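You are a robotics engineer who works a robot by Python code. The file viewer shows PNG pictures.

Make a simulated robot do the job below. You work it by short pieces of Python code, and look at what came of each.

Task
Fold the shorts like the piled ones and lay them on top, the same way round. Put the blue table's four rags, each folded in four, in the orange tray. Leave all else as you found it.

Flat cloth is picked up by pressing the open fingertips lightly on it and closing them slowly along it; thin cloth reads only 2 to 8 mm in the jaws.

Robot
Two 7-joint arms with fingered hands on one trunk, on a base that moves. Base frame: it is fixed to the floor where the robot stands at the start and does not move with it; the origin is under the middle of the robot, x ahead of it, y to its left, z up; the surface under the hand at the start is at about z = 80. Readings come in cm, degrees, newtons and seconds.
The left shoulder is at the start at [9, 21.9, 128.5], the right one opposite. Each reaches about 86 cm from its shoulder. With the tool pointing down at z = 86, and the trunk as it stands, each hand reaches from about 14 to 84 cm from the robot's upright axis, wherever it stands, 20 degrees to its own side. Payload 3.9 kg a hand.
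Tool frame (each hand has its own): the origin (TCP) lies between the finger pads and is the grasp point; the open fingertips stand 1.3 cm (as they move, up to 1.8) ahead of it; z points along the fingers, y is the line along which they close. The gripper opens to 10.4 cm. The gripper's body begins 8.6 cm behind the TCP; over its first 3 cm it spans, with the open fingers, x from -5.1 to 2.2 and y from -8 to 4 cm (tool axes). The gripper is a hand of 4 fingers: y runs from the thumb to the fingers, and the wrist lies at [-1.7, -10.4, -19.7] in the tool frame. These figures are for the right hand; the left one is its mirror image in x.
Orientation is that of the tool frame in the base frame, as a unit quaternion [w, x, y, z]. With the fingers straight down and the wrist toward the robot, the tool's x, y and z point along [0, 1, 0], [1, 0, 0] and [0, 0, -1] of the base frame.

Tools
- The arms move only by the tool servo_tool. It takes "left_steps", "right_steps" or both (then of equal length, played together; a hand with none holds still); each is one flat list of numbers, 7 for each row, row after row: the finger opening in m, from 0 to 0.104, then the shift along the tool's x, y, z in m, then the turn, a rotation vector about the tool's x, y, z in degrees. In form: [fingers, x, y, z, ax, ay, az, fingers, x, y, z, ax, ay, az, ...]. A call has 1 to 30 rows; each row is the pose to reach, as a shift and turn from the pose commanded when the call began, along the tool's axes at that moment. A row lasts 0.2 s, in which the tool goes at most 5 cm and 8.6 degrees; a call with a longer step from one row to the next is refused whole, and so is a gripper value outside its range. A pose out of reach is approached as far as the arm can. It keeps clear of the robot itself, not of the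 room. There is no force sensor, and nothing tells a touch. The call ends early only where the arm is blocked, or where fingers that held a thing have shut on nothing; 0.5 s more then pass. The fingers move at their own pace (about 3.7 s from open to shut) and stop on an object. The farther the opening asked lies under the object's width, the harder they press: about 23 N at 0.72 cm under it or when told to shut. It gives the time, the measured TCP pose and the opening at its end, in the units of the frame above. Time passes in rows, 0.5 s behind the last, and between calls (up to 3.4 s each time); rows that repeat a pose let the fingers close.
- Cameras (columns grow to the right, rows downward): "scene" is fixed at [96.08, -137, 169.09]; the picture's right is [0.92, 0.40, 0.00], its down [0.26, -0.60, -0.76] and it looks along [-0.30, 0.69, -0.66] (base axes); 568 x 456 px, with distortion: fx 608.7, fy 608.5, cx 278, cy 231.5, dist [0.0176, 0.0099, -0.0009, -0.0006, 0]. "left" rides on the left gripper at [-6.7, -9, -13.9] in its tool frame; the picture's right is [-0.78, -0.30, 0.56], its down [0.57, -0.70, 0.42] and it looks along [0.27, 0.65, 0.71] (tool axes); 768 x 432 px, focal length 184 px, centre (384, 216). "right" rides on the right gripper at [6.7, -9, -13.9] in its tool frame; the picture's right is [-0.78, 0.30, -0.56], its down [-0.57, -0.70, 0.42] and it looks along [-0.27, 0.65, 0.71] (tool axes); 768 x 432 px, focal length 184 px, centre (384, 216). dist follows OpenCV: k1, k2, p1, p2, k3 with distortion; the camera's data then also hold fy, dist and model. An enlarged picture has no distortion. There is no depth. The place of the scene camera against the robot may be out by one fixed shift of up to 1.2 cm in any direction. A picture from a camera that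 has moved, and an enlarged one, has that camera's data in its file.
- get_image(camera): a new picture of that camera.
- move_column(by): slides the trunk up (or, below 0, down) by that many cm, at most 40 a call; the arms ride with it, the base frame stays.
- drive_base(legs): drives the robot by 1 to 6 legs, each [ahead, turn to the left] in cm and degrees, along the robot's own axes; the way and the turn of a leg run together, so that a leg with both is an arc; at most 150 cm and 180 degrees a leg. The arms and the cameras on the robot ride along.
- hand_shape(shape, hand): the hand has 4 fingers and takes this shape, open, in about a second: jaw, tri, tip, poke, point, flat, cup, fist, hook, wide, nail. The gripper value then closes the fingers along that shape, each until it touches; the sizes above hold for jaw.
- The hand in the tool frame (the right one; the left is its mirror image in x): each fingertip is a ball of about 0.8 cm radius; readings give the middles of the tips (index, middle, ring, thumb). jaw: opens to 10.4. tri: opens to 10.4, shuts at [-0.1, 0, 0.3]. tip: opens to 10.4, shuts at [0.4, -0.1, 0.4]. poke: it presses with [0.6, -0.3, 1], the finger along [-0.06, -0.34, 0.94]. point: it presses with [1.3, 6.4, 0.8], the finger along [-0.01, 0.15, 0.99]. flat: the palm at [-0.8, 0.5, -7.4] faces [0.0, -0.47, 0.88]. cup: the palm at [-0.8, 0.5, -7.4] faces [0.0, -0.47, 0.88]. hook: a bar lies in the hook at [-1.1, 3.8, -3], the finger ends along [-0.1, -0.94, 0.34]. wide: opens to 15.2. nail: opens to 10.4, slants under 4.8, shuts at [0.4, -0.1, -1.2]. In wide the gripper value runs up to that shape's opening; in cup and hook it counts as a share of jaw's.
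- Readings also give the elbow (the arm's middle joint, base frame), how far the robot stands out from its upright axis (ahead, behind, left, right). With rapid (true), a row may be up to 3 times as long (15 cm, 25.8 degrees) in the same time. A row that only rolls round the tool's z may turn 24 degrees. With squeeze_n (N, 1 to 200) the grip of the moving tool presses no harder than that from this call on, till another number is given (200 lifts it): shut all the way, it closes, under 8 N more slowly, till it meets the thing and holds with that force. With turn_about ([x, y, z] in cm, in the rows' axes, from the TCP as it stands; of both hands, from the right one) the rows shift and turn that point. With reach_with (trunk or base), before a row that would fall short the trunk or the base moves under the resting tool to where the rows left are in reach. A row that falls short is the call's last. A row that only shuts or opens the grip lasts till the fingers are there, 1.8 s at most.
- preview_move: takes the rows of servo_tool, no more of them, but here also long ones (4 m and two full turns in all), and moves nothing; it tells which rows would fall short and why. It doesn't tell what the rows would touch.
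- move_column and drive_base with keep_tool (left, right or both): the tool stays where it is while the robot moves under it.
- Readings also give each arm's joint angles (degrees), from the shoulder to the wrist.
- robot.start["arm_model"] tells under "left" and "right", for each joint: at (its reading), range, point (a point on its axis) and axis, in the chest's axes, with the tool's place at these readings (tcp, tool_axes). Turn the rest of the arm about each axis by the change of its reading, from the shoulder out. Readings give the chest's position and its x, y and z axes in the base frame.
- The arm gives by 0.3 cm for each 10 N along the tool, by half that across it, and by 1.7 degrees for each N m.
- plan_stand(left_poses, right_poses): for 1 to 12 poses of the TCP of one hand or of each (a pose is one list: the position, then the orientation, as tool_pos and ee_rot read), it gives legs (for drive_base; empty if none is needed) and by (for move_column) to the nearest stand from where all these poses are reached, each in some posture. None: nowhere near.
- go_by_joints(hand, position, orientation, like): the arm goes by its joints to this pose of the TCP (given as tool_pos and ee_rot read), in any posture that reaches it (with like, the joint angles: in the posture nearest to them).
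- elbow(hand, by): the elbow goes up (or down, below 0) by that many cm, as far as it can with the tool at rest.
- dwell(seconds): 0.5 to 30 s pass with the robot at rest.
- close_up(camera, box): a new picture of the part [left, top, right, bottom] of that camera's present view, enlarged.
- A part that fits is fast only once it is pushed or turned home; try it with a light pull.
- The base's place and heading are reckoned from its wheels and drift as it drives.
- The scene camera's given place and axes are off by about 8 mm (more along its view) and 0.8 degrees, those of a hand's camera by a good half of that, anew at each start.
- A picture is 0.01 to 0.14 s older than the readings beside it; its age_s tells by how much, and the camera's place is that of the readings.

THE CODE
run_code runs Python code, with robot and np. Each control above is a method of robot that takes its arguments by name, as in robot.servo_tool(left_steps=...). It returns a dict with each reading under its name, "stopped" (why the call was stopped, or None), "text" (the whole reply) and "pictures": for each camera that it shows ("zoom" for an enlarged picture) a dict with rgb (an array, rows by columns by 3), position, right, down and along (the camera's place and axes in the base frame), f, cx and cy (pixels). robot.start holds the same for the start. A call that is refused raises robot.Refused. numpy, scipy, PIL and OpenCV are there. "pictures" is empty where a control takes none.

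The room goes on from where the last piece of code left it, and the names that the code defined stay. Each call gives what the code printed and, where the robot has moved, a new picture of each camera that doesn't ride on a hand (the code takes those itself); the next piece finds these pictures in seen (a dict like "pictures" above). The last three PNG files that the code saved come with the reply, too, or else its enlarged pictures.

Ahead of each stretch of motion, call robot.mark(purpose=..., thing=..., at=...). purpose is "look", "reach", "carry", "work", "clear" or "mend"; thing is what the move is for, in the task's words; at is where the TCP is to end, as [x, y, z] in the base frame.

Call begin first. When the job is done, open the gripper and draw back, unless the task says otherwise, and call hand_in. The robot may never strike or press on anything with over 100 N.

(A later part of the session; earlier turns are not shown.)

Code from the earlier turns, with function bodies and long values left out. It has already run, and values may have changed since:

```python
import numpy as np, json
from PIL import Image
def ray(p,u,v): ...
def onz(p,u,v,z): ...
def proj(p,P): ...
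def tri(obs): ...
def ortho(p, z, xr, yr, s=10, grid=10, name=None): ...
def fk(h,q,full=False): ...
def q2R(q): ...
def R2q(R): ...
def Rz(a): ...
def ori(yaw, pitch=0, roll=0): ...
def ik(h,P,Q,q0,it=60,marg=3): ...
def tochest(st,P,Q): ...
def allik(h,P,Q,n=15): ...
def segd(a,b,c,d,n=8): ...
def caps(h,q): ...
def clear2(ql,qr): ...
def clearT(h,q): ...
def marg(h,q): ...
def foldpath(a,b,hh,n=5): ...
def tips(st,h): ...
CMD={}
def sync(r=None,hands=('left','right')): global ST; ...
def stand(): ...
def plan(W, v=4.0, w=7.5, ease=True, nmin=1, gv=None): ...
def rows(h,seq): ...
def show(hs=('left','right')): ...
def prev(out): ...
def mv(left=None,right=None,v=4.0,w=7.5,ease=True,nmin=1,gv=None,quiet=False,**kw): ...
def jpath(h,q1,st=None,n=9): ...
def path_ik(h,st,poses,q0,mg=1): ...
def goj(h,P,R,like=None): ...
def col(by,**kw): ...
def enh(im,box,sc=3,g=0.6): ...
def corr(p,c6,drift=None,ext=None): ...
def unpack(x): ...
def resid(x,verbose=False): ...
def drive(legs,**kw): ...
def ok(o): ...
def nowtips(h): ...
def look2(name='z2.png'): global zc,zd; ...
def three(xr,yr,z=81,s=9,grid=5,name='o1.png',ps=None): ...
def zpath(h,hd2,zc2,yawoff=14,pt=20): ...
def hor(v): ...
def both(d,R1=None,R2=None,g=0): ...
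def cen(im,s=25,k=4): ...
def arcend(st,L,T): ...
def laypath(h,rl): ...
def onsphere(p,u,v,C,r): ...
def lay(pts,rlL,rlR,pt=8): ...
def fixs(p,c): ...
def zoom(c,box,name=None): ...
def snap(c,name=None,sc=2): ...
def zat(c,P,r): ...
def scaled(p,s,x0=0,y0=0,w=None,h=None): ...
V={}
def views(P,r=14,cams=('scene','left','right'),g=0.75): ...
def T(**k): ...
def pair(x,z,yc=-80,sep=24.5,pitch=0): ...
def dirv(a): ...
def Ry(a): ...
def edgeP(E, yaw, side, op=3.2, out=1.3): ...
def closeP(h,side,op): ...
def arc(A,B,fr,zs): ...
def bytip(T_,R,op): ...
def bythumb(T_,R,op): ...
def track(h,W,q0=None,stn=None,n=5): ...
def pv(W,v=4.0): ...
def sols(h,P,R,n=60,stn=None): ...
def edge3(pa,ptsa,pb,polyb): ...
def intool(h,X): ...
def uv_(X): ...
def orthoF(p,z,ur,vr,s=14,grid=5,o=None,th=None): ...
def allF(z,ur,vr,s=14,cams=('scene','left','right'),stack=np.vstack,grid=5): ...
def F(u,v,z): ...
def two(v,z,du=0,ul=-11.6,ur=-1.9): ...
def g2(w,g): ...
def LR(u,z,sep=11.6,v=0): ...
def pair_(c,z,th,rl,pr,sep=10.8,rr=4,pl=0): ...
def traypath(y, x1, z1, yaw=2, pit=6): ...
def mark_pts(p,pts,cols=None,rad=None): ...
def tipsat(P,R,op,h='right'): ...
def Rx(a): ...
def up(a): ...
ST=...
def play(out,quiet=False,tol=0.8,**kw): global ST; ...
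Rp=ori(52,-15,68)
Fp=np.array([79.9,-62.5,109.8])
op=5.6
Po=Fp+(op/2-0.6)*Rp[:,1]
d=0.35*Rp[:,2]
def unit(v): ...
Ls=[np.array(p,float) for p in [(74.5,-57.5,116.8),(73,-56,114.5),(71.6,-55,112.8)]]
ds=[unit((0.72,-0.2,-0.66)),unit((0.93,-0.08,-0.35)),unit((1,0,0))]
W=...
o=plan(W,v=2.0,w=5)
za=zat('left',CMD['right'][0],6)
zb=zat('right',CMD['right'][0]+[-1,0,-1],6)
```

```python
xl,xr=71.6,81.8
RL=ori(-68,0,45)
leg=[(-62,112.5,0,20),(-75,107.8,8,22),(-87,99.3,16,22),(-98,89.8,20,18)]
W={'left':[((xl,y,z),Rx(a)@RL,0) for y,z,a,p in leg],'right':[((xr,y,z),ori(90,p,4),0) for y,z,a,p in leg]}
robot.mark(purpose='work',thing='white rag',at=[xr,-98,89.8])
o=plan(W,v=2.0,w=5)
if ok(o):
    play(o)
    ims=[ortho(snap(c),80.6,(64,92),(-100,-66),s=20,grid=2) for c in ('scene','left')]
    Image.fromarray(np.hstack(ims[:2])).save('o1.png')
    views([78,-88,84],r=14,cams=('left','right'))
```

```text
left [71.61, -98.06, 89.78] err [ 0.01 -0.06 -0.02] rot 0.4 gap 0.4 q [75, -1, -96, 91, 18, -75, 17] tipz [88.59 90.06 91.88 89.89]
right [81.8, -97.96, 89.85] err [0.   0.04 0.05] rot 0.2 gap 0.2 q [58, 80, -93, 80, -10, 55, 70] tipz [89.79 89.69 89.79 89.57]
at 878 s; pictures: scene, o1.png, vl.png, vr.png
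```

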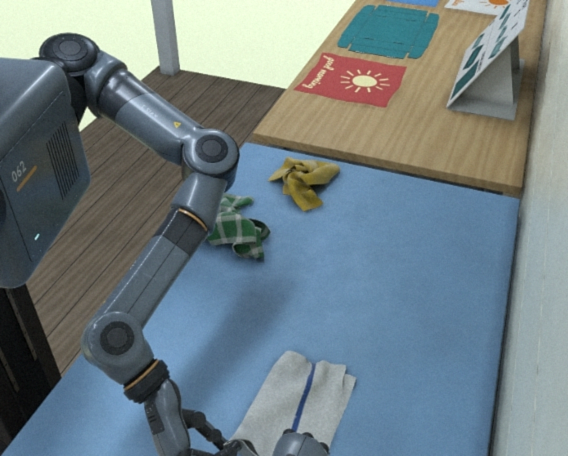

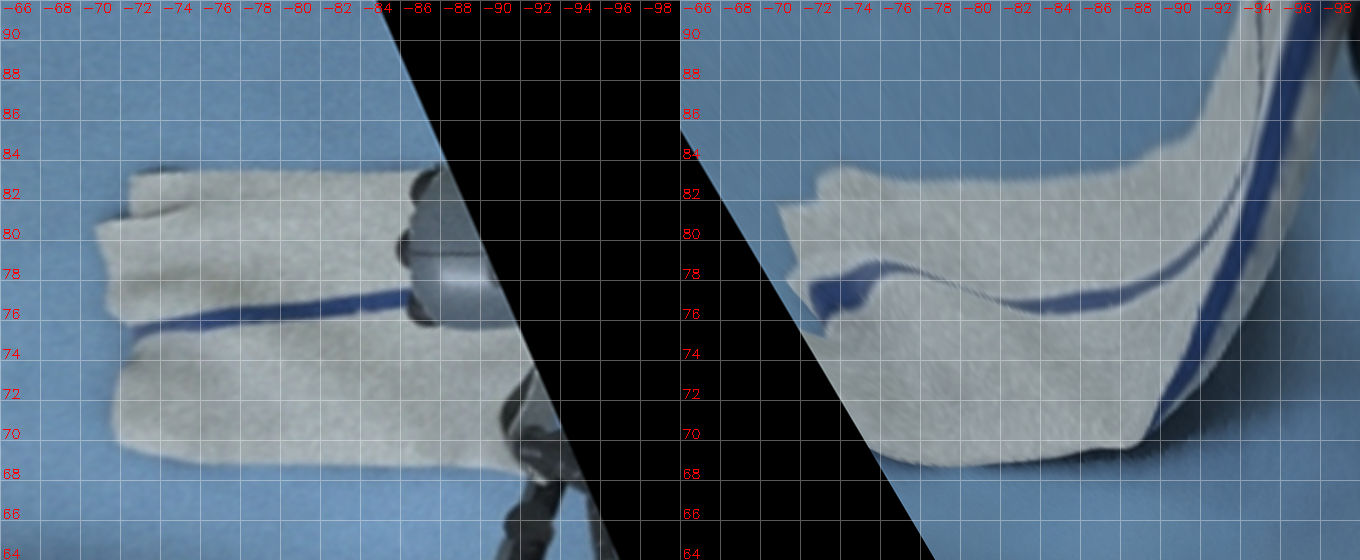

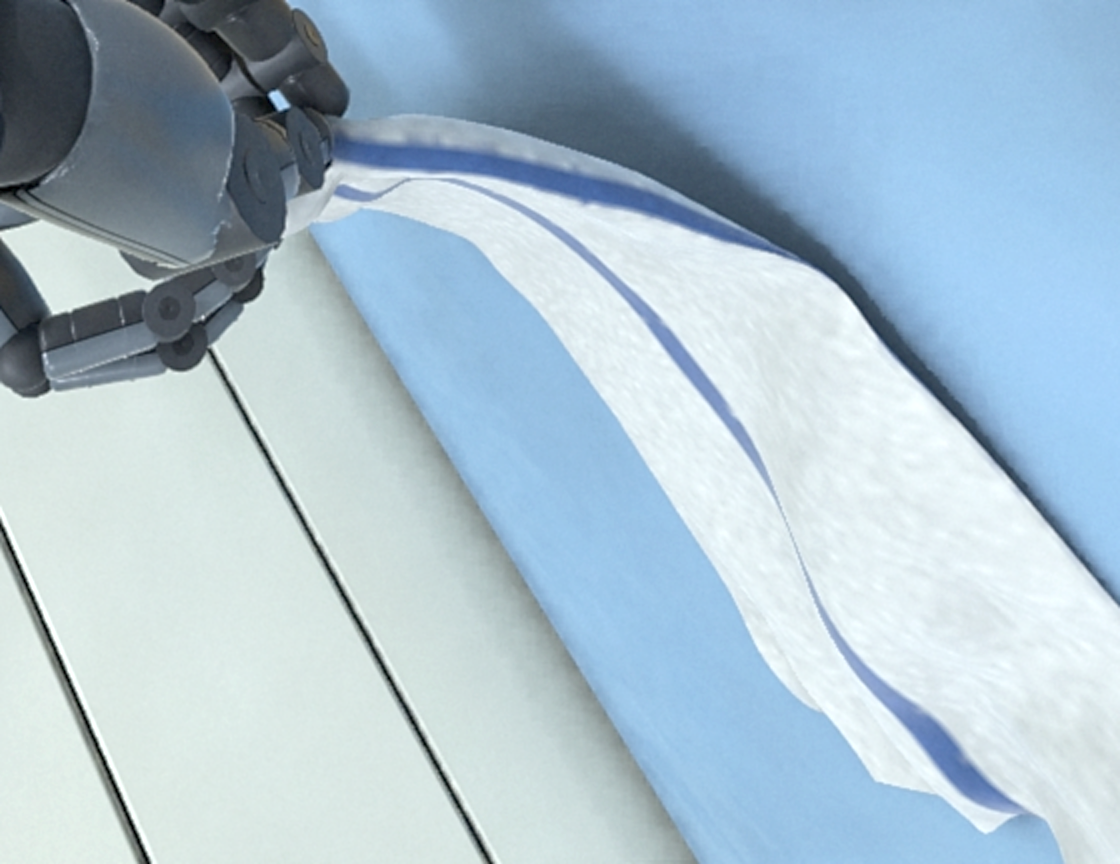

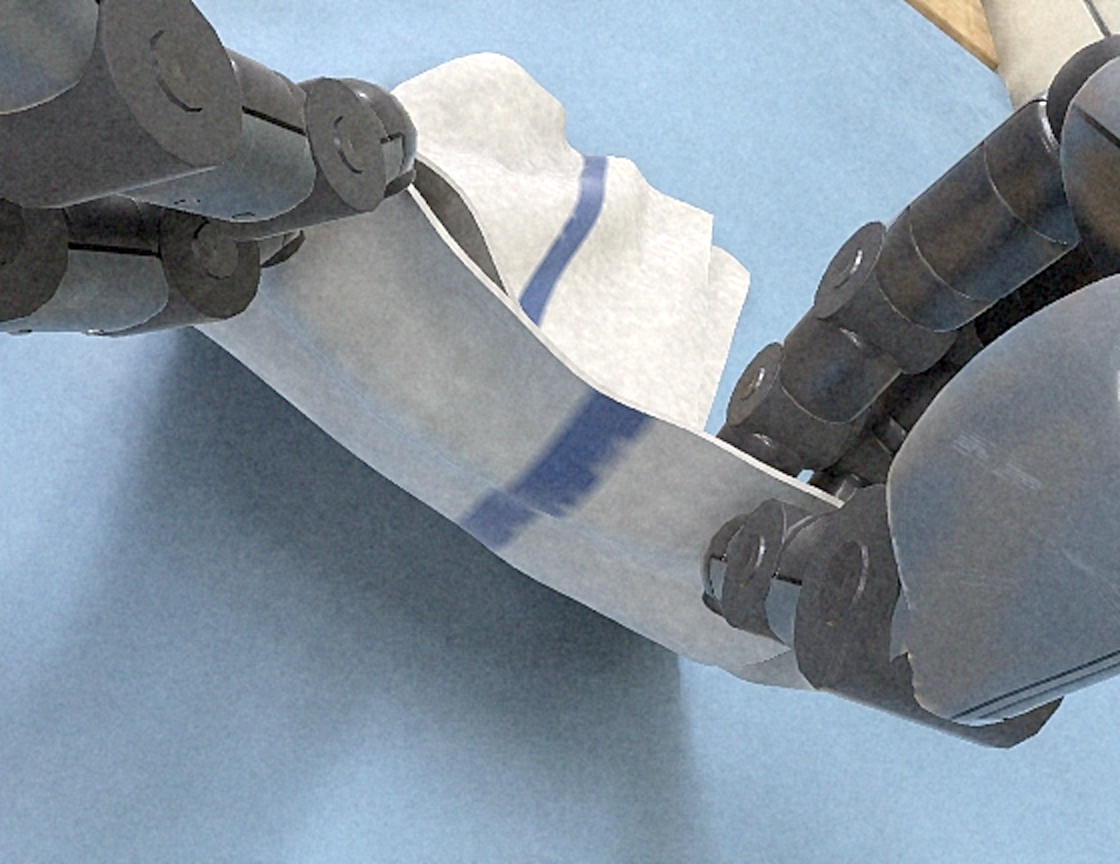

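```python
ye=-71.8
Wl=[((71,ye-18,93),Rx(5)@ori(-56,4,36),0),((70.3,ye-11.5,91.3),ori(-32,12,20),0),((69.8,ye-6.5,87),ori(-14,16,8),0),((69.6,ye-3.3,83.6),ori(-2,18,0),0)]
Wr=[((81.1,ye-18,93),ori(90,5,4),0),((80.3,ye-11.5,91.3),ori(90,-6,4),0),((79.7,ye-6.3,87),ori(90,-12,4),0),((79.5,ye-3.0,83.3),ori(90,-15,4),0)]
robot.mark(purpose='work',thing='white rag',at=[79.5,ye-3,83.3])
o=plan({'left':Wl,'right':Wr},v=1.6,w=4.5)
if ok(o):
    play(o)
    views([76,-78,82],r=12,cams=('scene','left','right'))
```

```text
left [69.62, -75.14, 83.58] err [ 0.02 -0.04 -0.02] rot 0.4 gap 0.4 q [31, 39, -76, 115, -16, -64, 80] tipz [83.49 83.52 83.72 83.7 ]
right [79.51, -74.74, 83.34] err [0.01 0.06 0.04] rot 0.2 gap 0.2 q [87, 38, -116, 65, -40, 41, 125] tipz [82.77 82.68 83.11 83.32]
at 883 s; pictures: scene, vs.png, vl.png, vr.png
```

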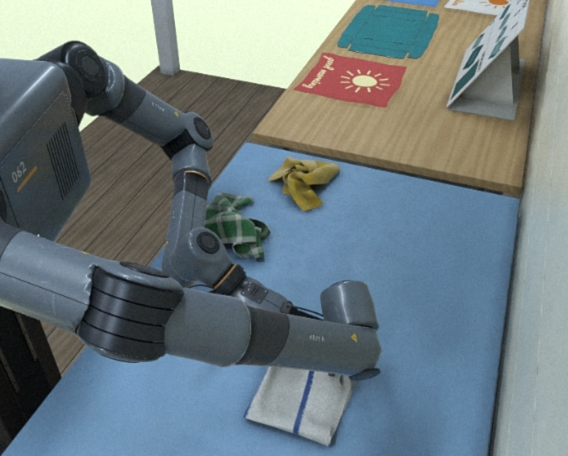

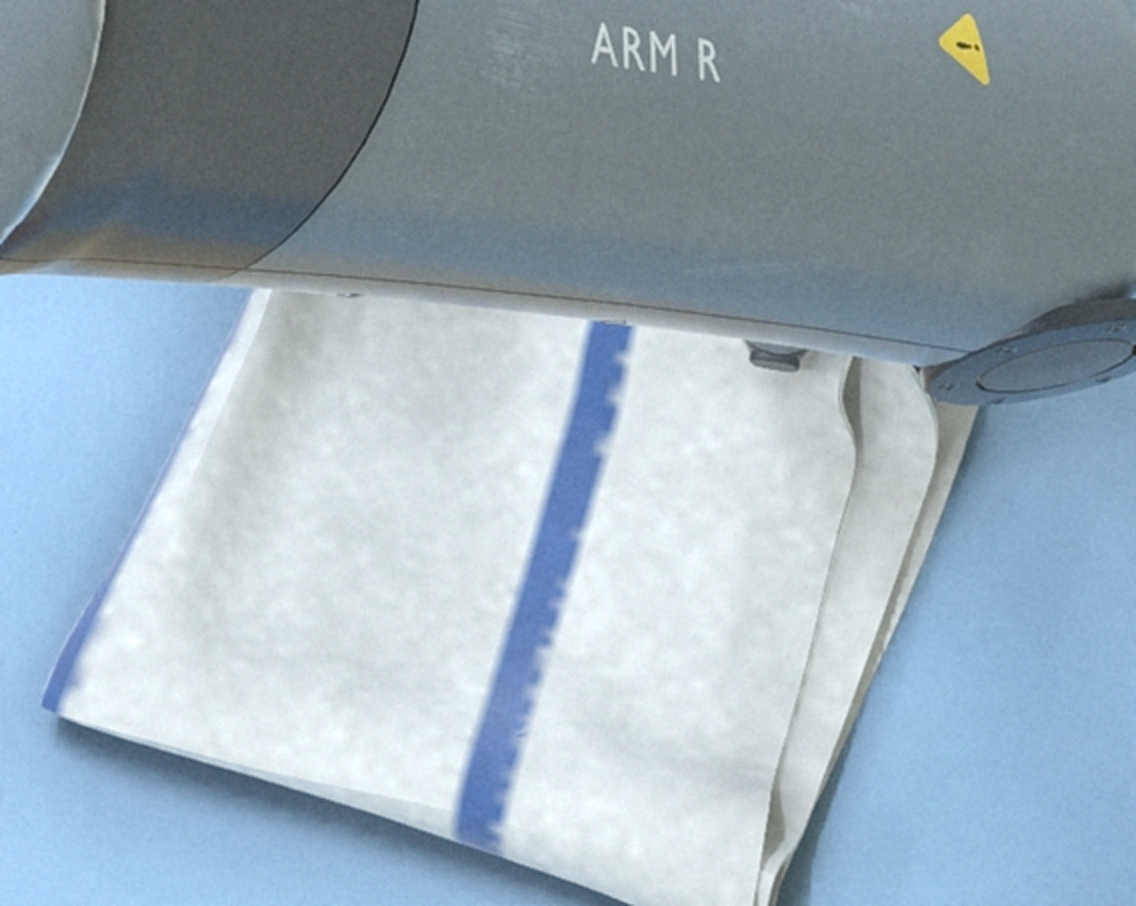

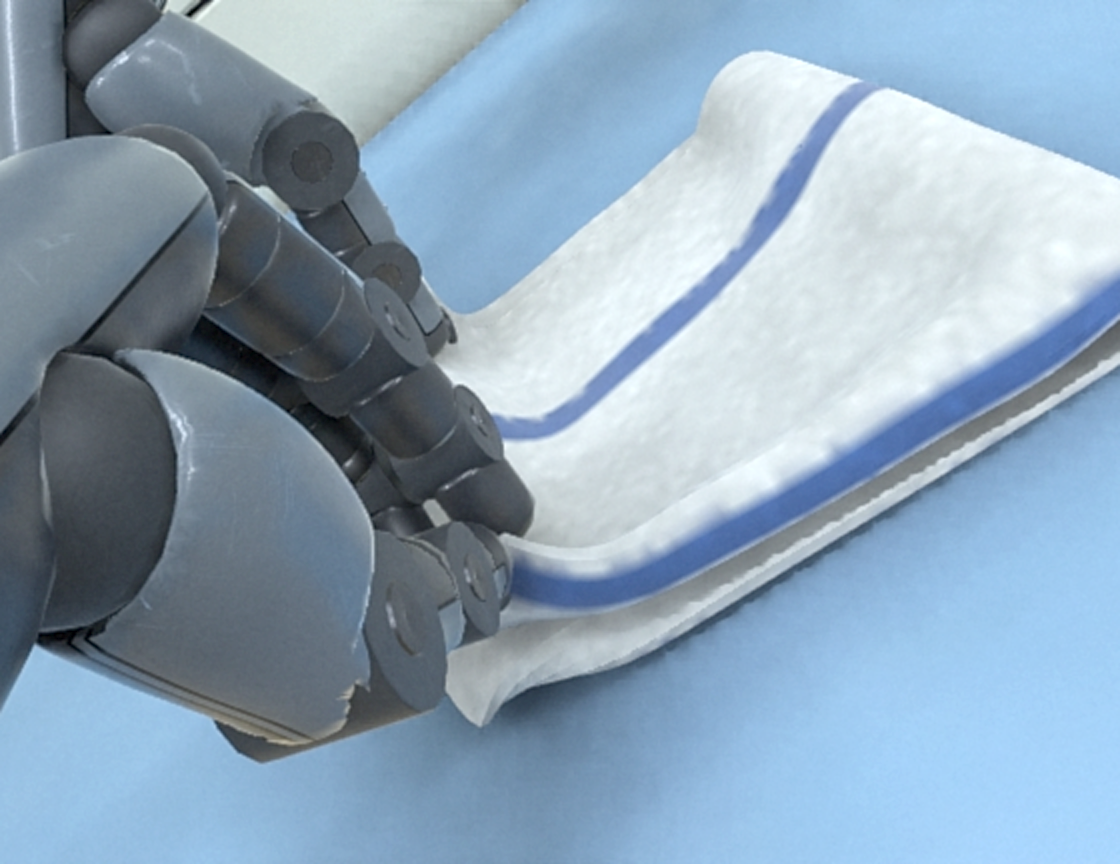

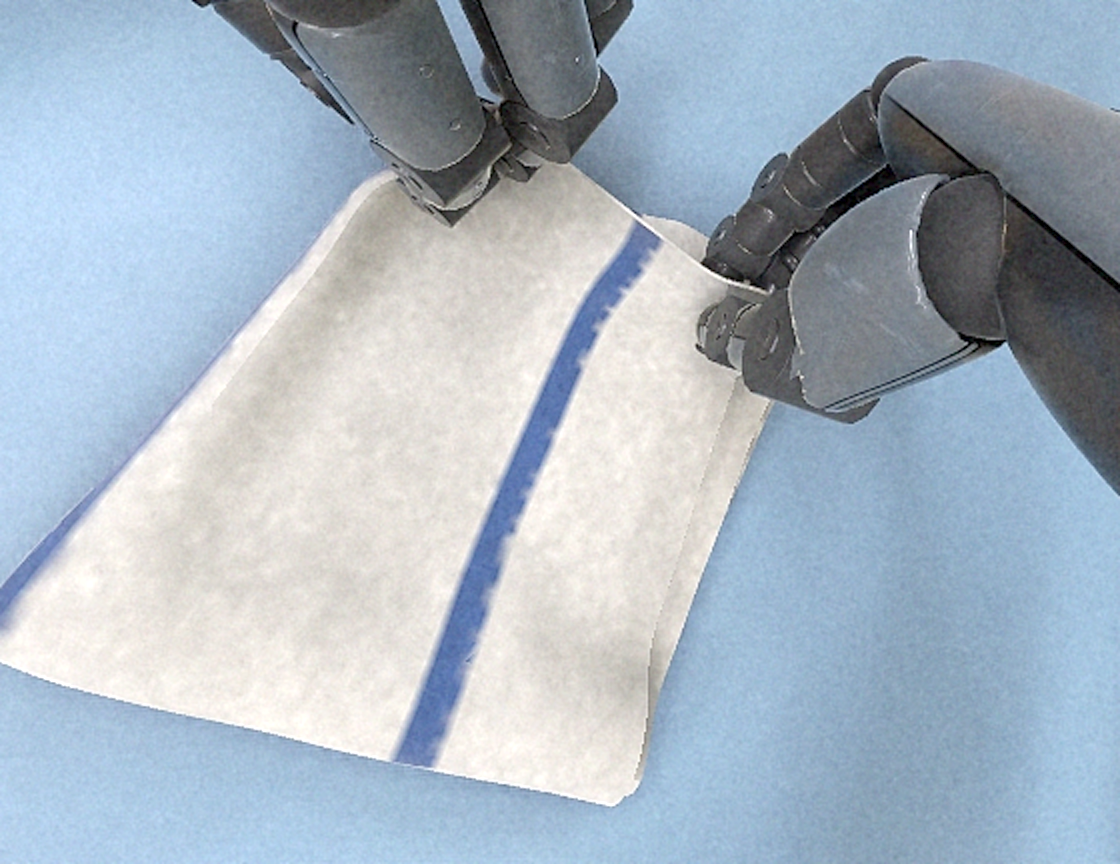

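```python
Pl,Rl,_=CMD['left']; Pr,Rr,_=CMD['right']
robot.mark(purpose='clear',thing='white rag',at=[77,-76,93])
dl=-hor(Rl[:,1]); dr=hor(Rr[:,1])
mv(left=[(Pl+up(-0.2),Rl,1.8),(Pl+1.5*dl+up(-0.2),Rl,2.3),(Pl+3*dl+up(0.2),Rl,2.4)],right=[(Pr+up(-0.2),Rr,0),(Pr+up(-0.3),Rr,0),(Pr+up(-0.3),Rr,0)],v=0.8,gv=0.6,quiet=True)
mv(left=[(Pl+5*dl+up(3.5),ori(0,15,0),2.6),((61,-68,93),ori(0,10,0),3.0),((57,-58,99),ori(0,4,0),3.4)],
   right=[(Pr+0.4*dr+up(-0.3),Rr,1.8),(Pr+1.6*dr+up(-0.3),Rr,2.3),(Pr+3.0*dr+up(0.3),ori(92,-12,4),2.4)],v=1.8,gv=0.45,quiet=True)
W={'right':[(Pr+3.2*dr+up(3.5),ori(100,-6,3),2.6),((76,-76,93),ori(160,0,0),3.2),((71,-84,92),ori(222,0,0),3.8)]}
track('right',W['right'])
pv(W)
ims=[ortho(snap(c),81.0,(64,90),(-92,-66),s=24,grid=2) for c in ('scene','right')]
Image.fromarray(np.hstack(ims)).save('o1.png')
```

```text
STOPPED None ['left', 'right']
clock: 888.9
left_tool_pos: [59.53, -64.78, 95.07]
left_ee_rot: [0.054, 0.706, 0.704, 0.05]
left_finger_gap: 2.92
left_shape: jaw
left_fingertips: [[-0.81, 2.37, 0.38], [1.12, 2.39, 0.4], [3.22, 2.42, 0.09], [0.08, -2.45, 0.27]]
left_joint angles: [-13.3, 1.3, -33.8, 144.0, -13.4, -87.0, 6.4]
left_elbow: [18.9, -64.7, 91.8]
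left hand out of reach, approached as far as the arm can: row 14 (row 14: the arm would meet the robot's body; short by 1.2 cm and 1.0 degrees)
right_tool_pos: [79.54, -72.5,
left [59.53, -64.78, 95.07] err [ 2.53 -6.78 -3.93] rot 4.5 gap 2.92 q [-13, 1, -34, 144, -13, -87, 6] tipz [95.05 95.02 95.32 94.44]
right [79.54, -72.5, 83.17] err [ 0.04 -0.7  -0.43] rot 2.0 gap 2.16 q [86, 34, -115, 61, -39, 42, 124] tipz [82.36 82.27 82.53 83.4 ]
Traceback (most recent call last):
  File "code291", line 5, in <module>
    mv(left=[(Pl+5*dl+up(3.5),ori(0,15,0),2.6),((61,-68,93),ori(0,10,0),3.0),((57,-58,99),ori(0,4,0),3.4)],
    ~~^^^^^^^^^^^^^^^^^^^^^^^^^^^^^^^^^^^^^^^^^^^^^^^^^^^^^^^^^^^^^^^^^^^^^^^^^^^^^^^^^^^^^^^^^^^^^^^^^^^^^
  File "code15", line 72, in mv
    return play(plan(W,v,w,ease,nmin,gv),quiet,**kw)
  File "code264", line 16, in play
    raise RuntimeError('stopped')
RuntimeError: stopped
at 889 s; pictures: scene
```

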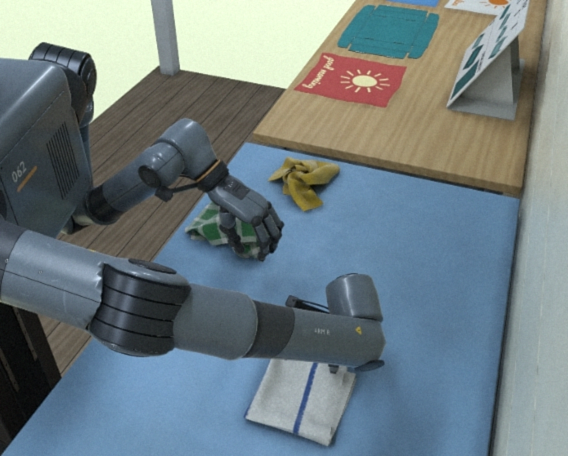

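```python
Pr2=CMD['right'][0]
W={'right':[(Pr2+[0,1.0,1.2],ori(92,-12,4),2.4),(Pr2+[-0.5,0.5,6],ori(110,-5,2),2.8),((76,-77,93),ori(165,0,0),3.2),((71,-84,92),ori(222,0,0),3.8)],
   'left':[((61,-62,96),ori(0,6,0),3.0),((63,-56,98),ori(0,4,0),3.0),((65,-47,100),ori(0,0,0),3.2),((66,-40,101),ori(0,0,0),3.4)]}
track('right',W['right'])
o=plan(W,v=2.5,w=7.5)
if ok(o):
    play(o)
    ims=[ortho(snap(c),81.0,(64,90),(-92,-66),s=24,grid=2) for c in ('scene','right')]
    Image.fromarray(np.hstack(ims)).save('o1.png')
    views([76,-79,81.5],r=11,cams=('right',))
```

```text
right [ 80. -72.  84.] [ 78  36 -98  59 -55  48 128] 0.0
right [ 79. -72.  89.] [ 74  40 -85  61 -56  59 108] 0.0
right [ 76. -77.  93.] [ 79  37 -87  54 -51  92  59] 0.0
right [ 71. -84.  92.] [  92   41 -106   75  -60   98   18] 0.0
right [70.93, -84.0, 91.97] err [-0.07 -0.   -0.03] rot 0.4 gap 3.64 q [92, 41, -107, 76, -60, 97, 18] tipz [91.55 91.59 91.96 91.73]
left [66.04, -40.03, 101.1] err [ 0.04 -0.03  0.1 ] rot 0.4 gap 3.2 q [20, 22, 12, 120, 31, -104, -5] tipz [100.68 100.69 100.96 100.82]
at 894 s; pictures: scene, o1.png, vr.png
```

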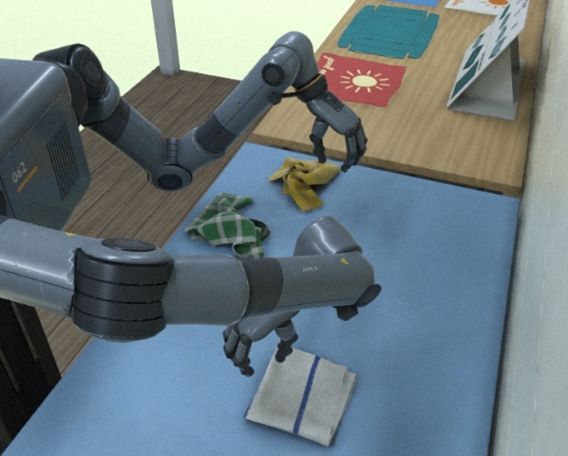

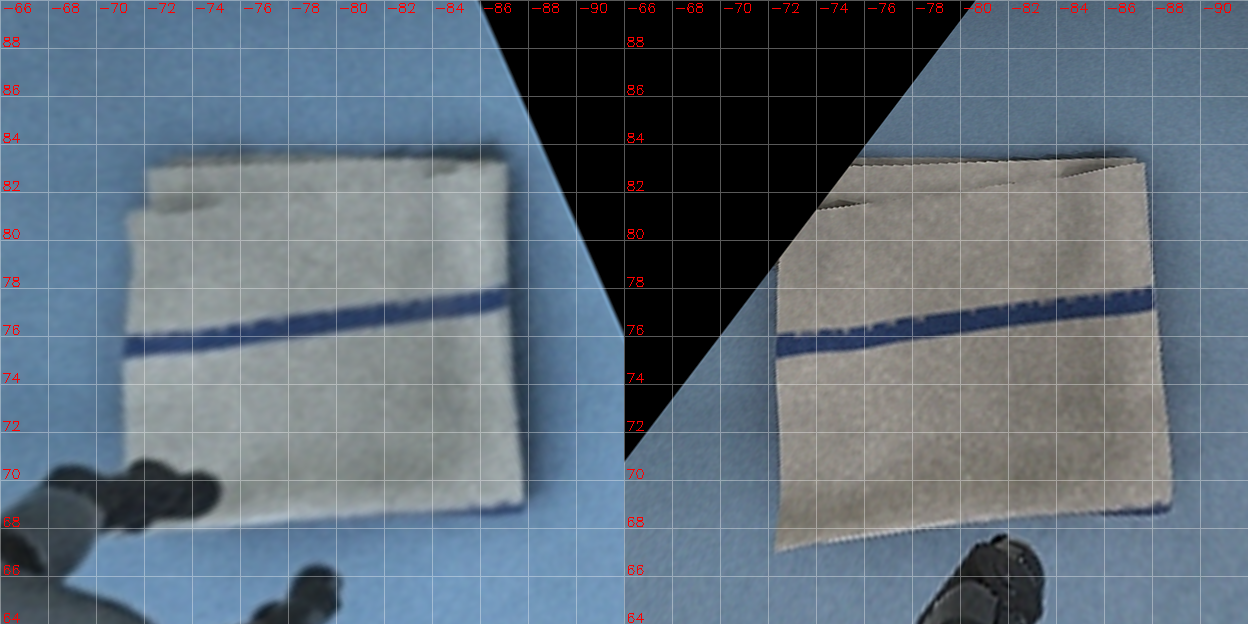

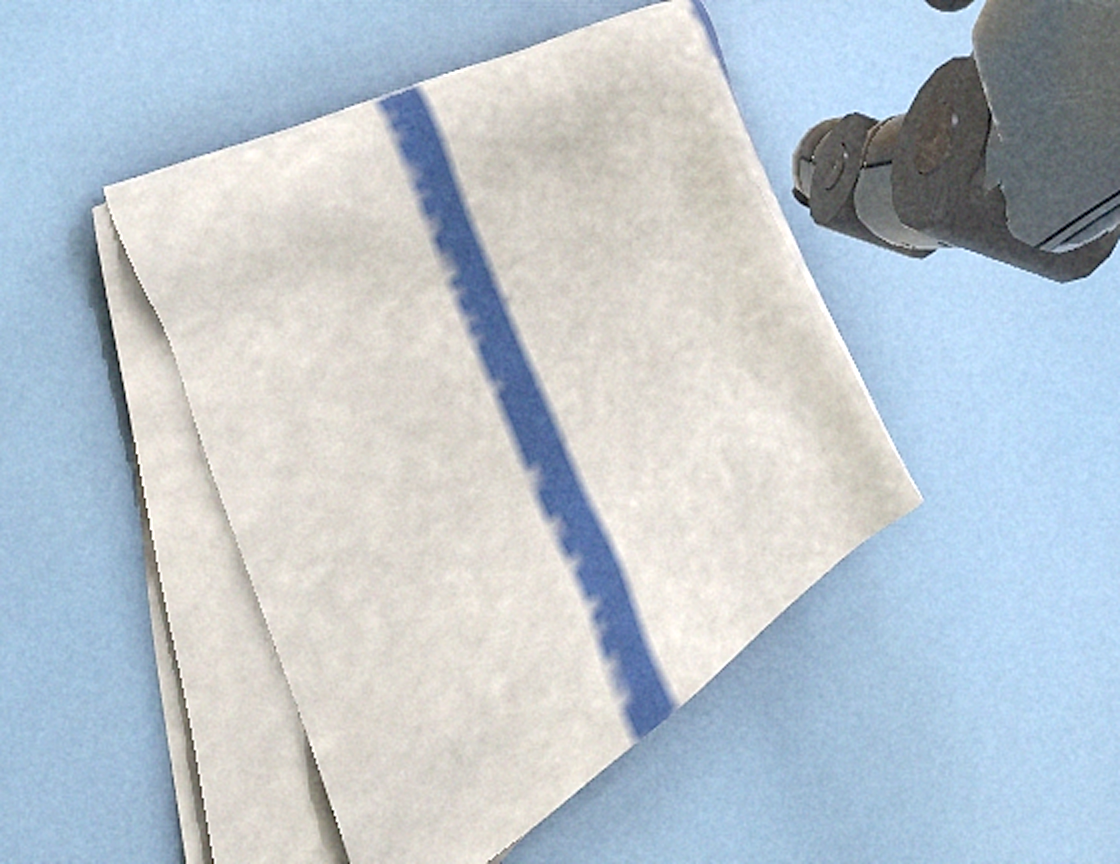

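```python
views([70,-87,81.5],r=5,cams=('scene','right'))
```

```text
at 894 s; pictures: vs.png, vr.png
```

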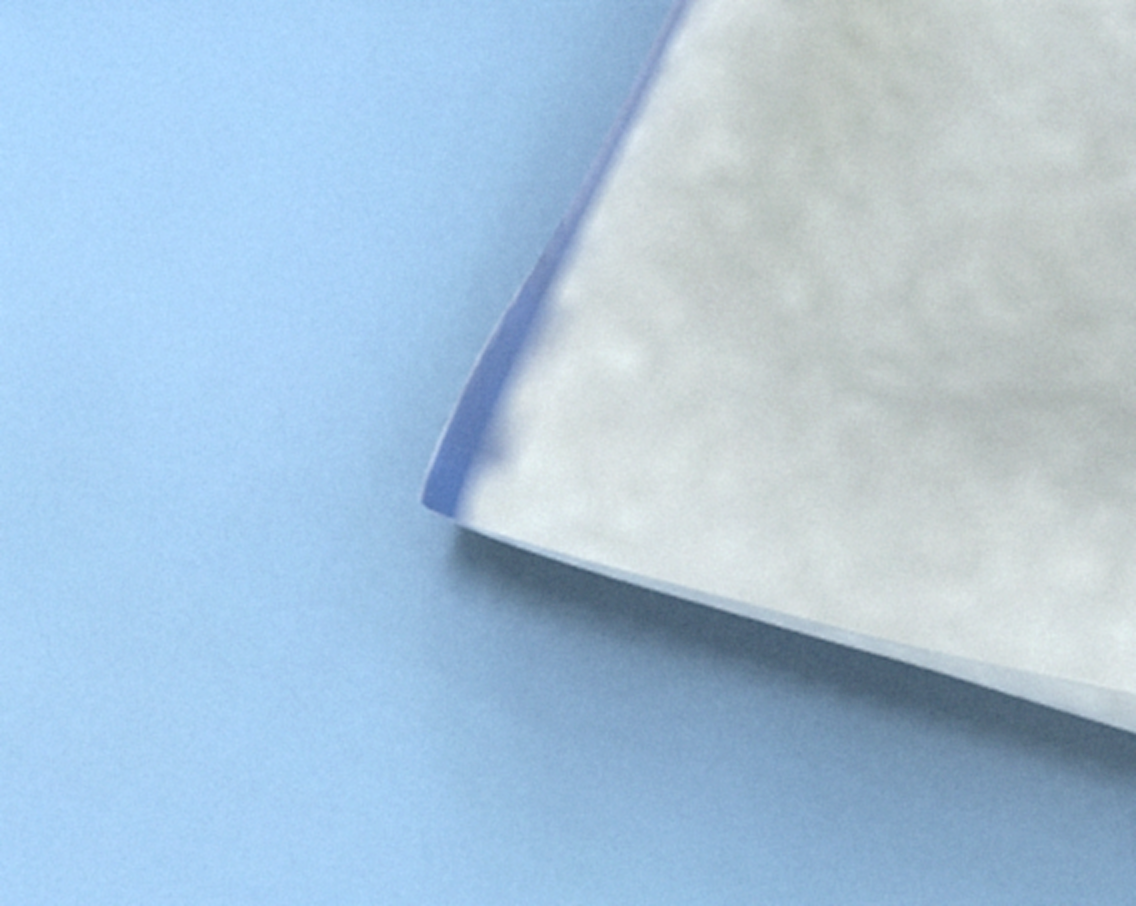

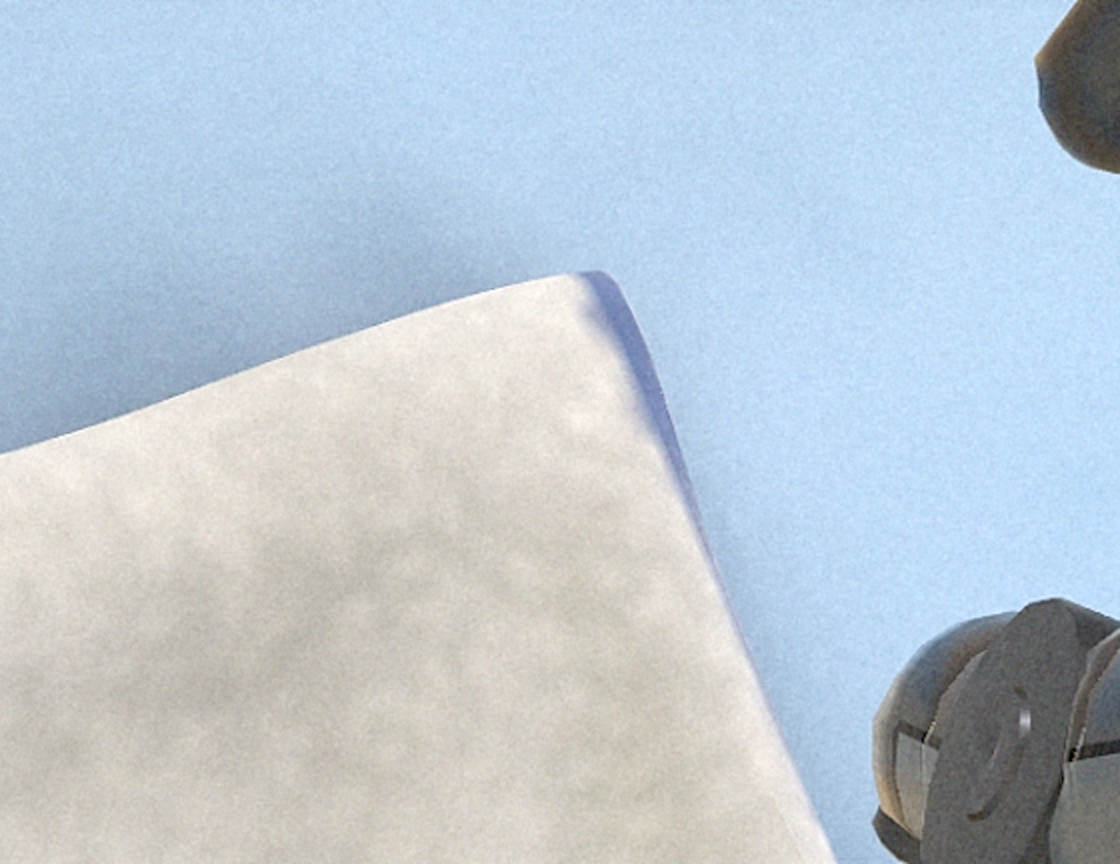

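```python
T(s=(423,500),r=(603,271))
print([onz(V['r'],603,271,z).round(1) for z in (81,81.5,82)])
Vx=onz(V['r'],603,271,81.6)
yaw=227; n=dirv(yaw); R=ori(yaw,-6,0); op=4.2
Tt=np.array([Vx[0],Vx[1],81.45])-4.4*n
Pp=bythumb(Tt,R,op)[0]; print(Pp,tipsat(Pp,R,op).round(1))
robot.mark(purpose='reach',thing='white rag',at=Pp.tolist())
o=plan({'right':[(Pp+up(2.6),R,op),(Pp,R,op)]},v=1.6)
if ok(o):
    play(o)
    views(Vx,r=6,cams=('scene','right'))
```

```text
[ 69.2 -88.4  82. ] [0.08 0.08]
[array([ 68.7, -88.6,  81. ]), array([ 68.9, -88.5,  81.5]), array([ 69.2, -88.4,  82. ])]
[ 70.01051758 -87.4078386   81.44522403] [[ 68.7 -90.1  80.8]
 [ 67.3 -88.7  80.7]
 [ 65.7 -87.3  81.1]
 [ 72.  -85.3  81.4]]
right [69.94, -87.46, 81.74] err [-0.07 -0.05  0.29] rot 0.4 gap 4.08 q [84, 43, -110, 80, -70, 83, 15] tipz [81.   81.08 81.45 81.78]
at 896 s; pictures: scene, vs.png, vr.png
```

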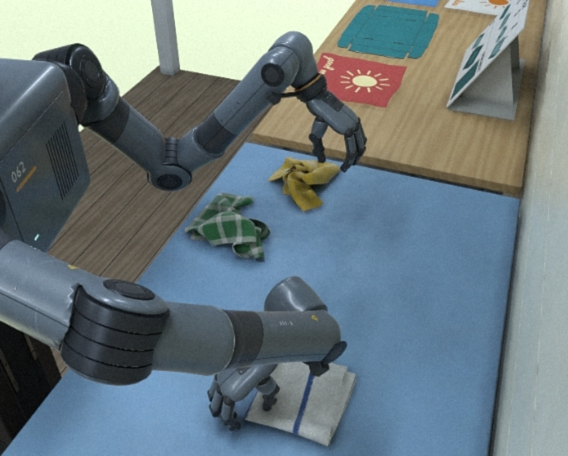

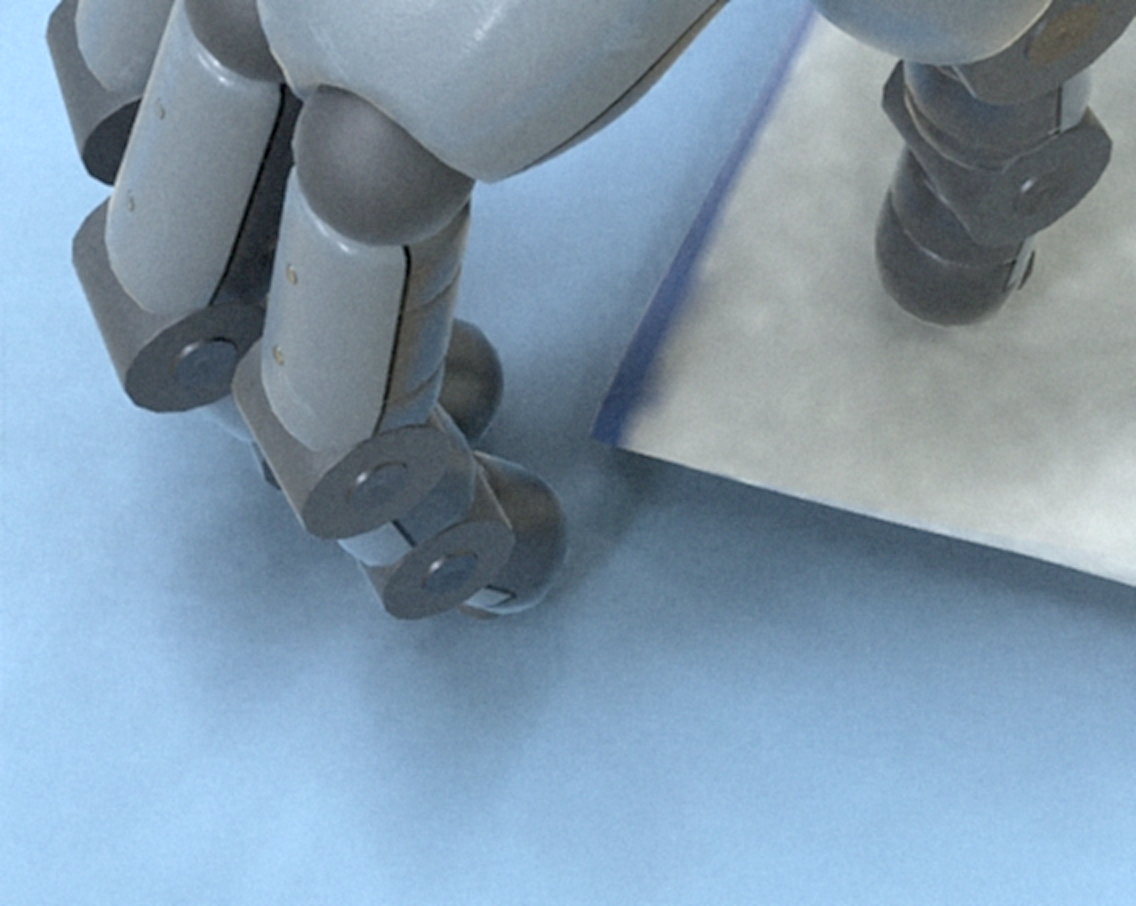

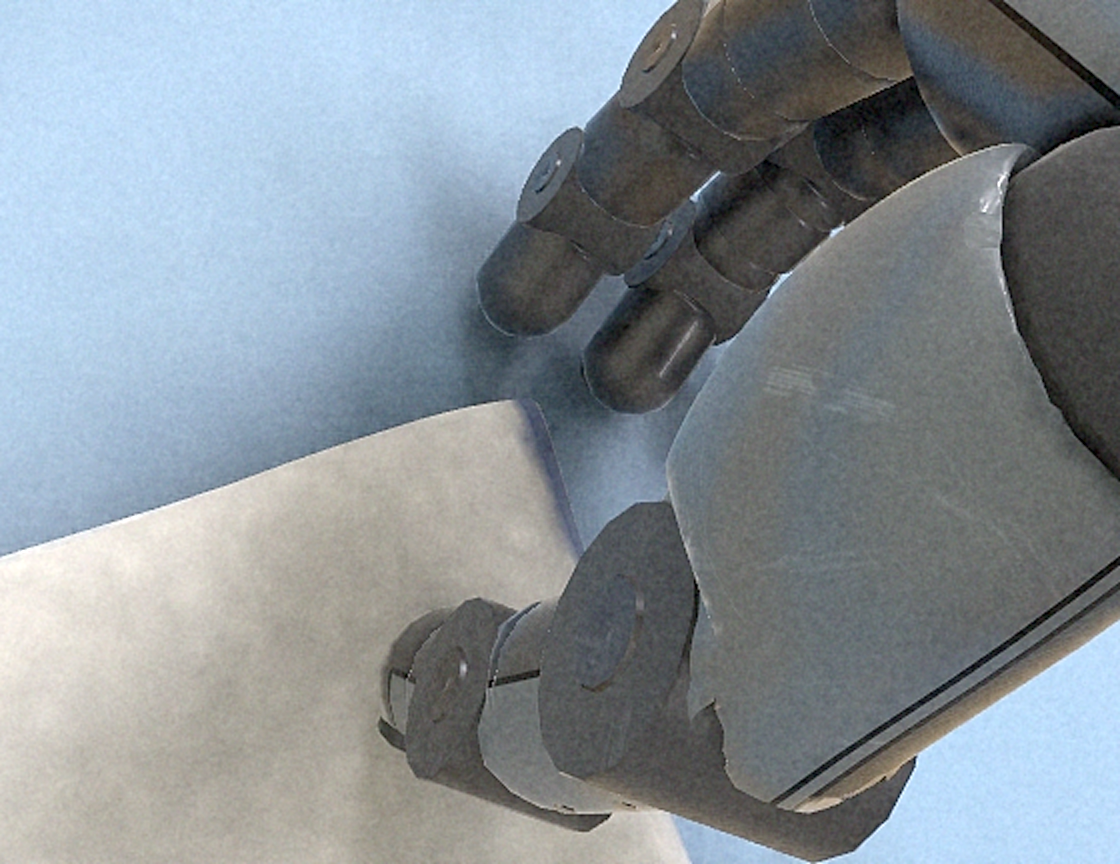

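```python
mv(right=closeP('right',1,3.7),v=0.25,gv=0.4,ease=False)
P,R,_=CMD['right']
if ST['right_finger_gap']>0.3:
    robot.mark(purpose='carry',thing='white rag',at=[95.5,-148.5,85])
    mv(right=[(P+up(2.5),R,0),(P+[0.5,-1,7],ori(229,-10,0),0)],v=1.2)
views([74,-82,85],r=11,cams=('scene','right'))
```

```text
right [71.09, -86.22, 81.49] err [-0.05 -0.02  0.04] rot 0.4 gap 0.36 q [84, 40, -109, 76, -70, 84, 14] tipz [81.09 81.21 81.46 81.54]
right [71.58, -87.22, 88.45] err [-0.06 -0.02  0.  ] rot 0.1 gap 0.28 q [91, 50, -108, 87, -69, 85, 14] tipz [87.99 87.93 88.2  88.6 ]
at 901 s; pictures: scene, vs.png, vr.png
```

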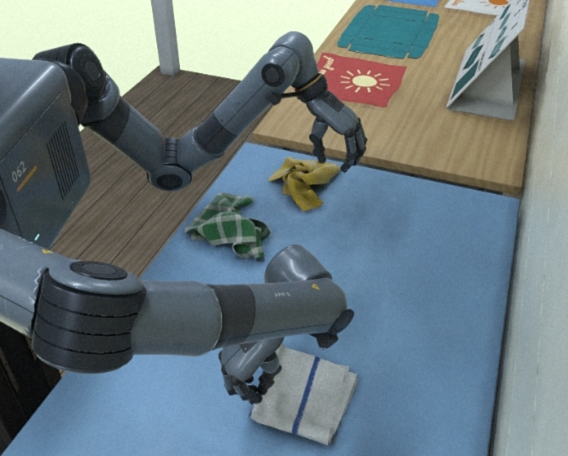

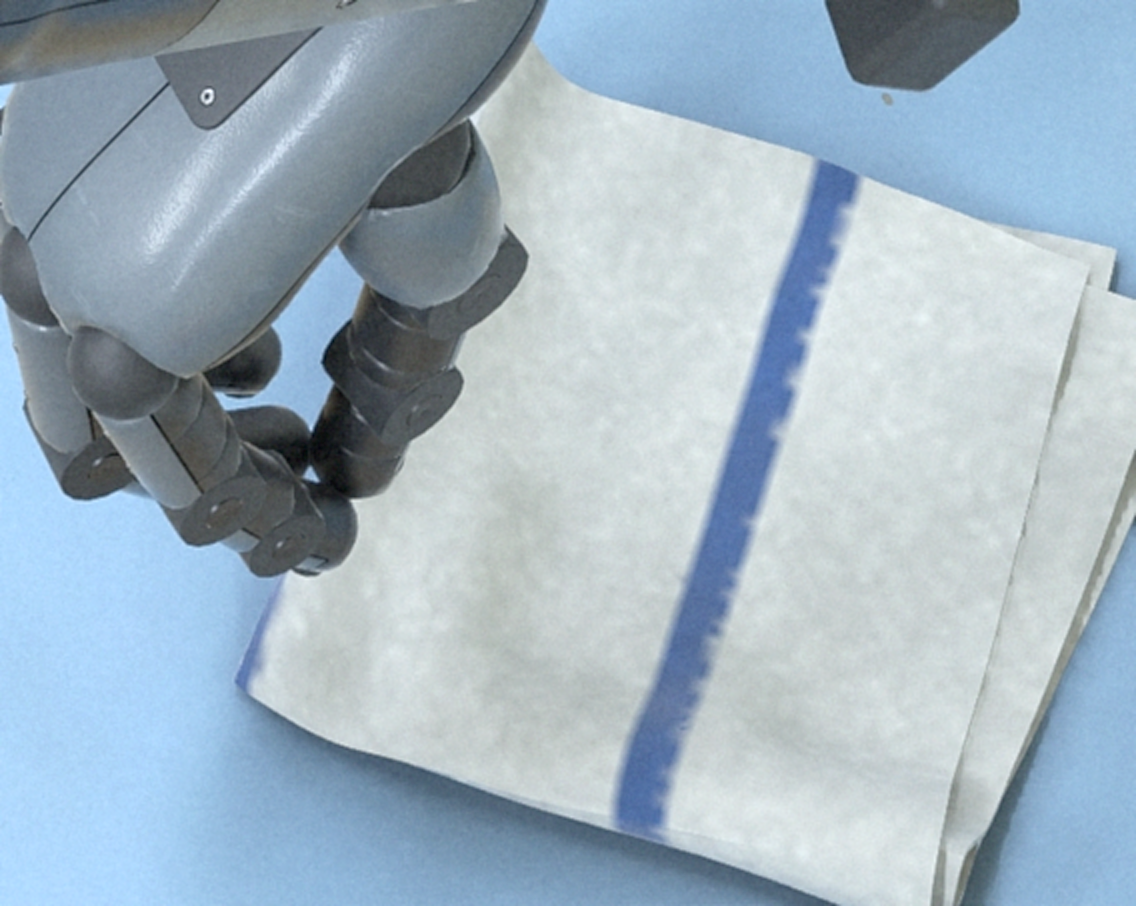

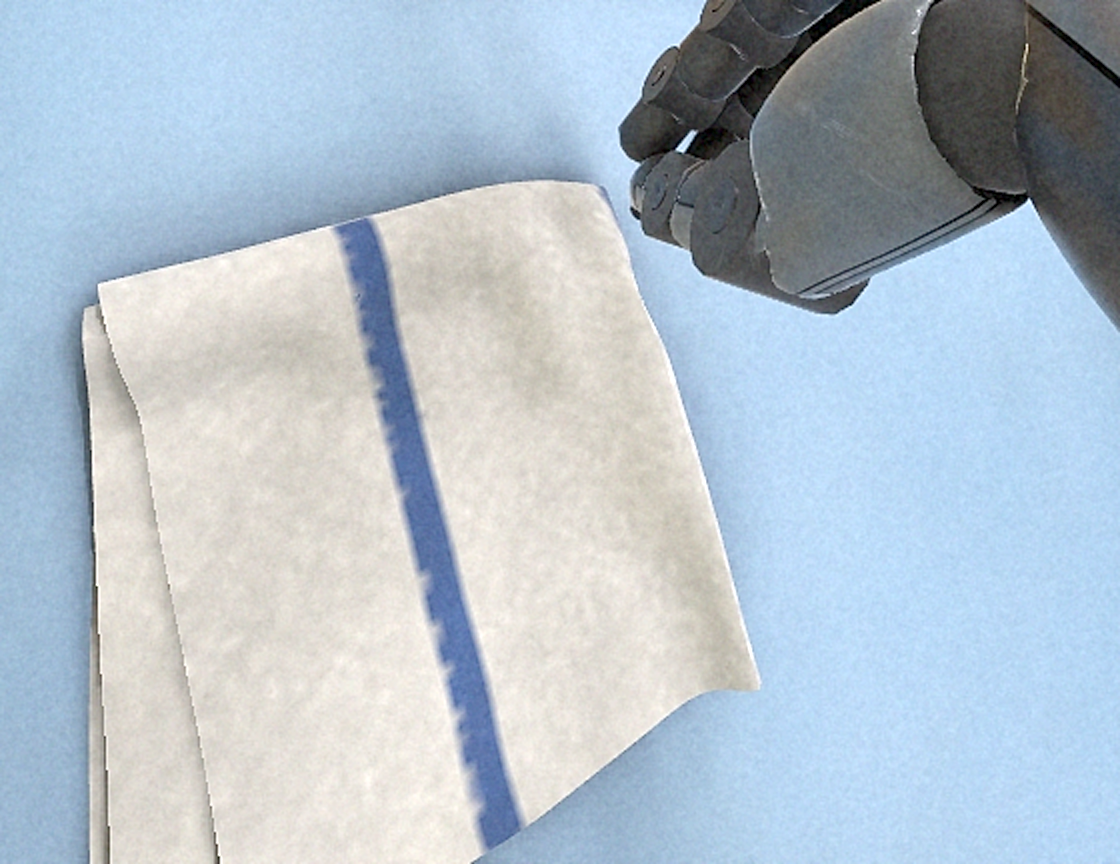

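```python
T(s=(235,683),r=(603,186))
print([onz(V['r'],603,186,z).round(1) for z in (80.5,81,81.5,82)])
T(s=(330,741),r=(520,182))
```

```text
[ 69.7 -87.6  81.4] [0.15 0.15]
[array([ 69.4, -87.7,  80.5]), array([ 69.7, -87.7,  81. ]), array([ 69.9, -87.6,  81.5]), array([ 70.2, -87.6,  82. ])]
[ 72.3 -88.2  81.6] [0.48 0.48]
at 901 s; pictures: none, as the robot has not moved
```

```python
for uv in [(350,221),(98,284),(430,200)]: print([onz(V['r'],*uv,z).round(1) for z in (81,81.6)])
E=(77.6,-87.7); yaw=274; R=ori(yaw,-4,0); op=3.7
Pp=edgeP(E,yaw,1,op,1.4); Pp[2]=81.45; print(Pp,tipsat(Pp,R,op).round(1))
robot.mark(purpose='reach',thing='white rag',at=Pp.tolist())
W={'right':[(Pp+up(4)+[-0.6,0,0],ori(yaw-4,-4,0),op),(Pp,R,op)]}
path=[((78.5,-91,84.5),ori(278,-10,0),0),((88,-119,85),ori(284,-10,0),0),((90.4,-126.5,89.4),ori(274,-8,2),0),((90.7,-132,90.1),ori(272,-6,3),0),((90.7,-140,88.8),ori(272,-4,5),0),((90.7,-145,87),ori(272,0,6),0),((90.7,-148.3,84.6),ori(272,2,6),0),((90.7,-151,84.6),ori(272,8,8),0)]
track('right',W['right']+path)
pv({'right':W['right']+path})
```

```text
[array([ 77.7, -88. ,  81. ]), array([ 77.8, -88. ,  81.6])]
[array([ 83.3, -87.6,  81. ]), array([ 83.2, -87.6,  81.6])]
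[array([ 75.4, -88.2,  81. ]), array([ 75.6, -88.2,  81.6])]
[ 77.51280441 -86.45304494  81.45      ] [[ 78.6 -89.   80.9]
 [ 76.6 -89.1  80.9]
 [ 74.5 -89.3  81.3]
 [ 77.3 -83.8  81.3]]
right [ 77. -86.  85.] [  90   40 -108   77  -88   89  -21] 0.0
right [ 78. -86.  81.] [  85   37 -107   73  -93   87  -25] 0.0
right [ 78. -91.  84.] [  84   52 -103   85  -97   83  -31] 0.0
right [  88. -119.   85.] [  69   80  -94   73 -103   69  -73] 0.0
right [  90. -126.   89.] [  67   83  -87   63 -103   73  -76] 0.0
right [  91. -132.   90.] [  64   84  -86   58 -103   71  -80] 0.0
right [  91. -140.   89.] [  58   83  -84   47 -101   63  -89] 0.0
right [  91. -145.   87.] [  54   79  -84   36 -101   57  -93] 0.0
right [  91. -148.   85.] [  51   71  -83   20  -98   52 -100] 0.0
right [  91. -151.   85.] [  51   69  -86   17 -102   48  -96] 0.0
every row is in reach
right fingertips at the last pose, as now bent (base frame): [[91.3, -151.7, 84.3], [89.5, -151.9, 84.0], [87.6, -151.6, 84.0], [90.4, -150.6, 84.4]]
at 901 s; pictures: scene
```

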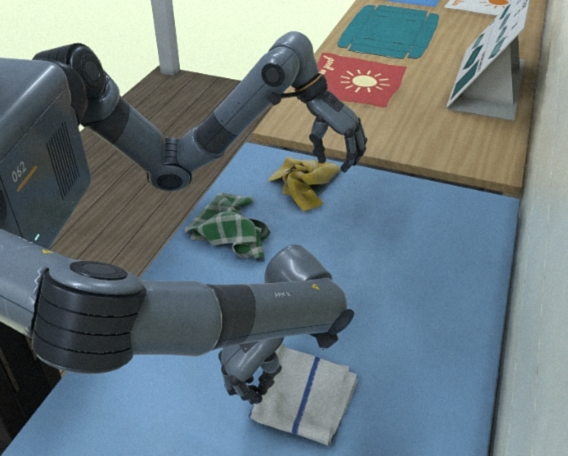

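```python
E=(77.6,-87.9); Pp=edgeP(E,yaw,1,op,1.4); Pp[2]=81.45
W={'right':[(Pp+up(4)+[-0.6,0,0],ori(yaw-4,-4,0),op),(Pp,R,op)]}
o=plan(W,v=1.6,gv=0.7)
play(o)
mv(right=closeP('right',1,op-0.5),v=0.25,gv=0.4,ease=False)
views([77.5,-86,82],r=8,cams=('scene','right'))
```

```text
right [77.45, -86.67, 81.58] err [-0.06 -0.02  0.13] rot 0.2 gap 3.64 q [88, 36, -113, 73, -88, 83, -24] tipz [80.99 80.99 81.26 81.51]
right [77.31, -85.34, 81.52] err [-0.11 -0.08  0.07] rot 0.3 gap 1.0 q [88, 34, -112, 72, -88, 84, -24] tipz [81.02 81.03 81.27 81.65]
at 906 s; pictures: scene, vs.png, vr.png
```

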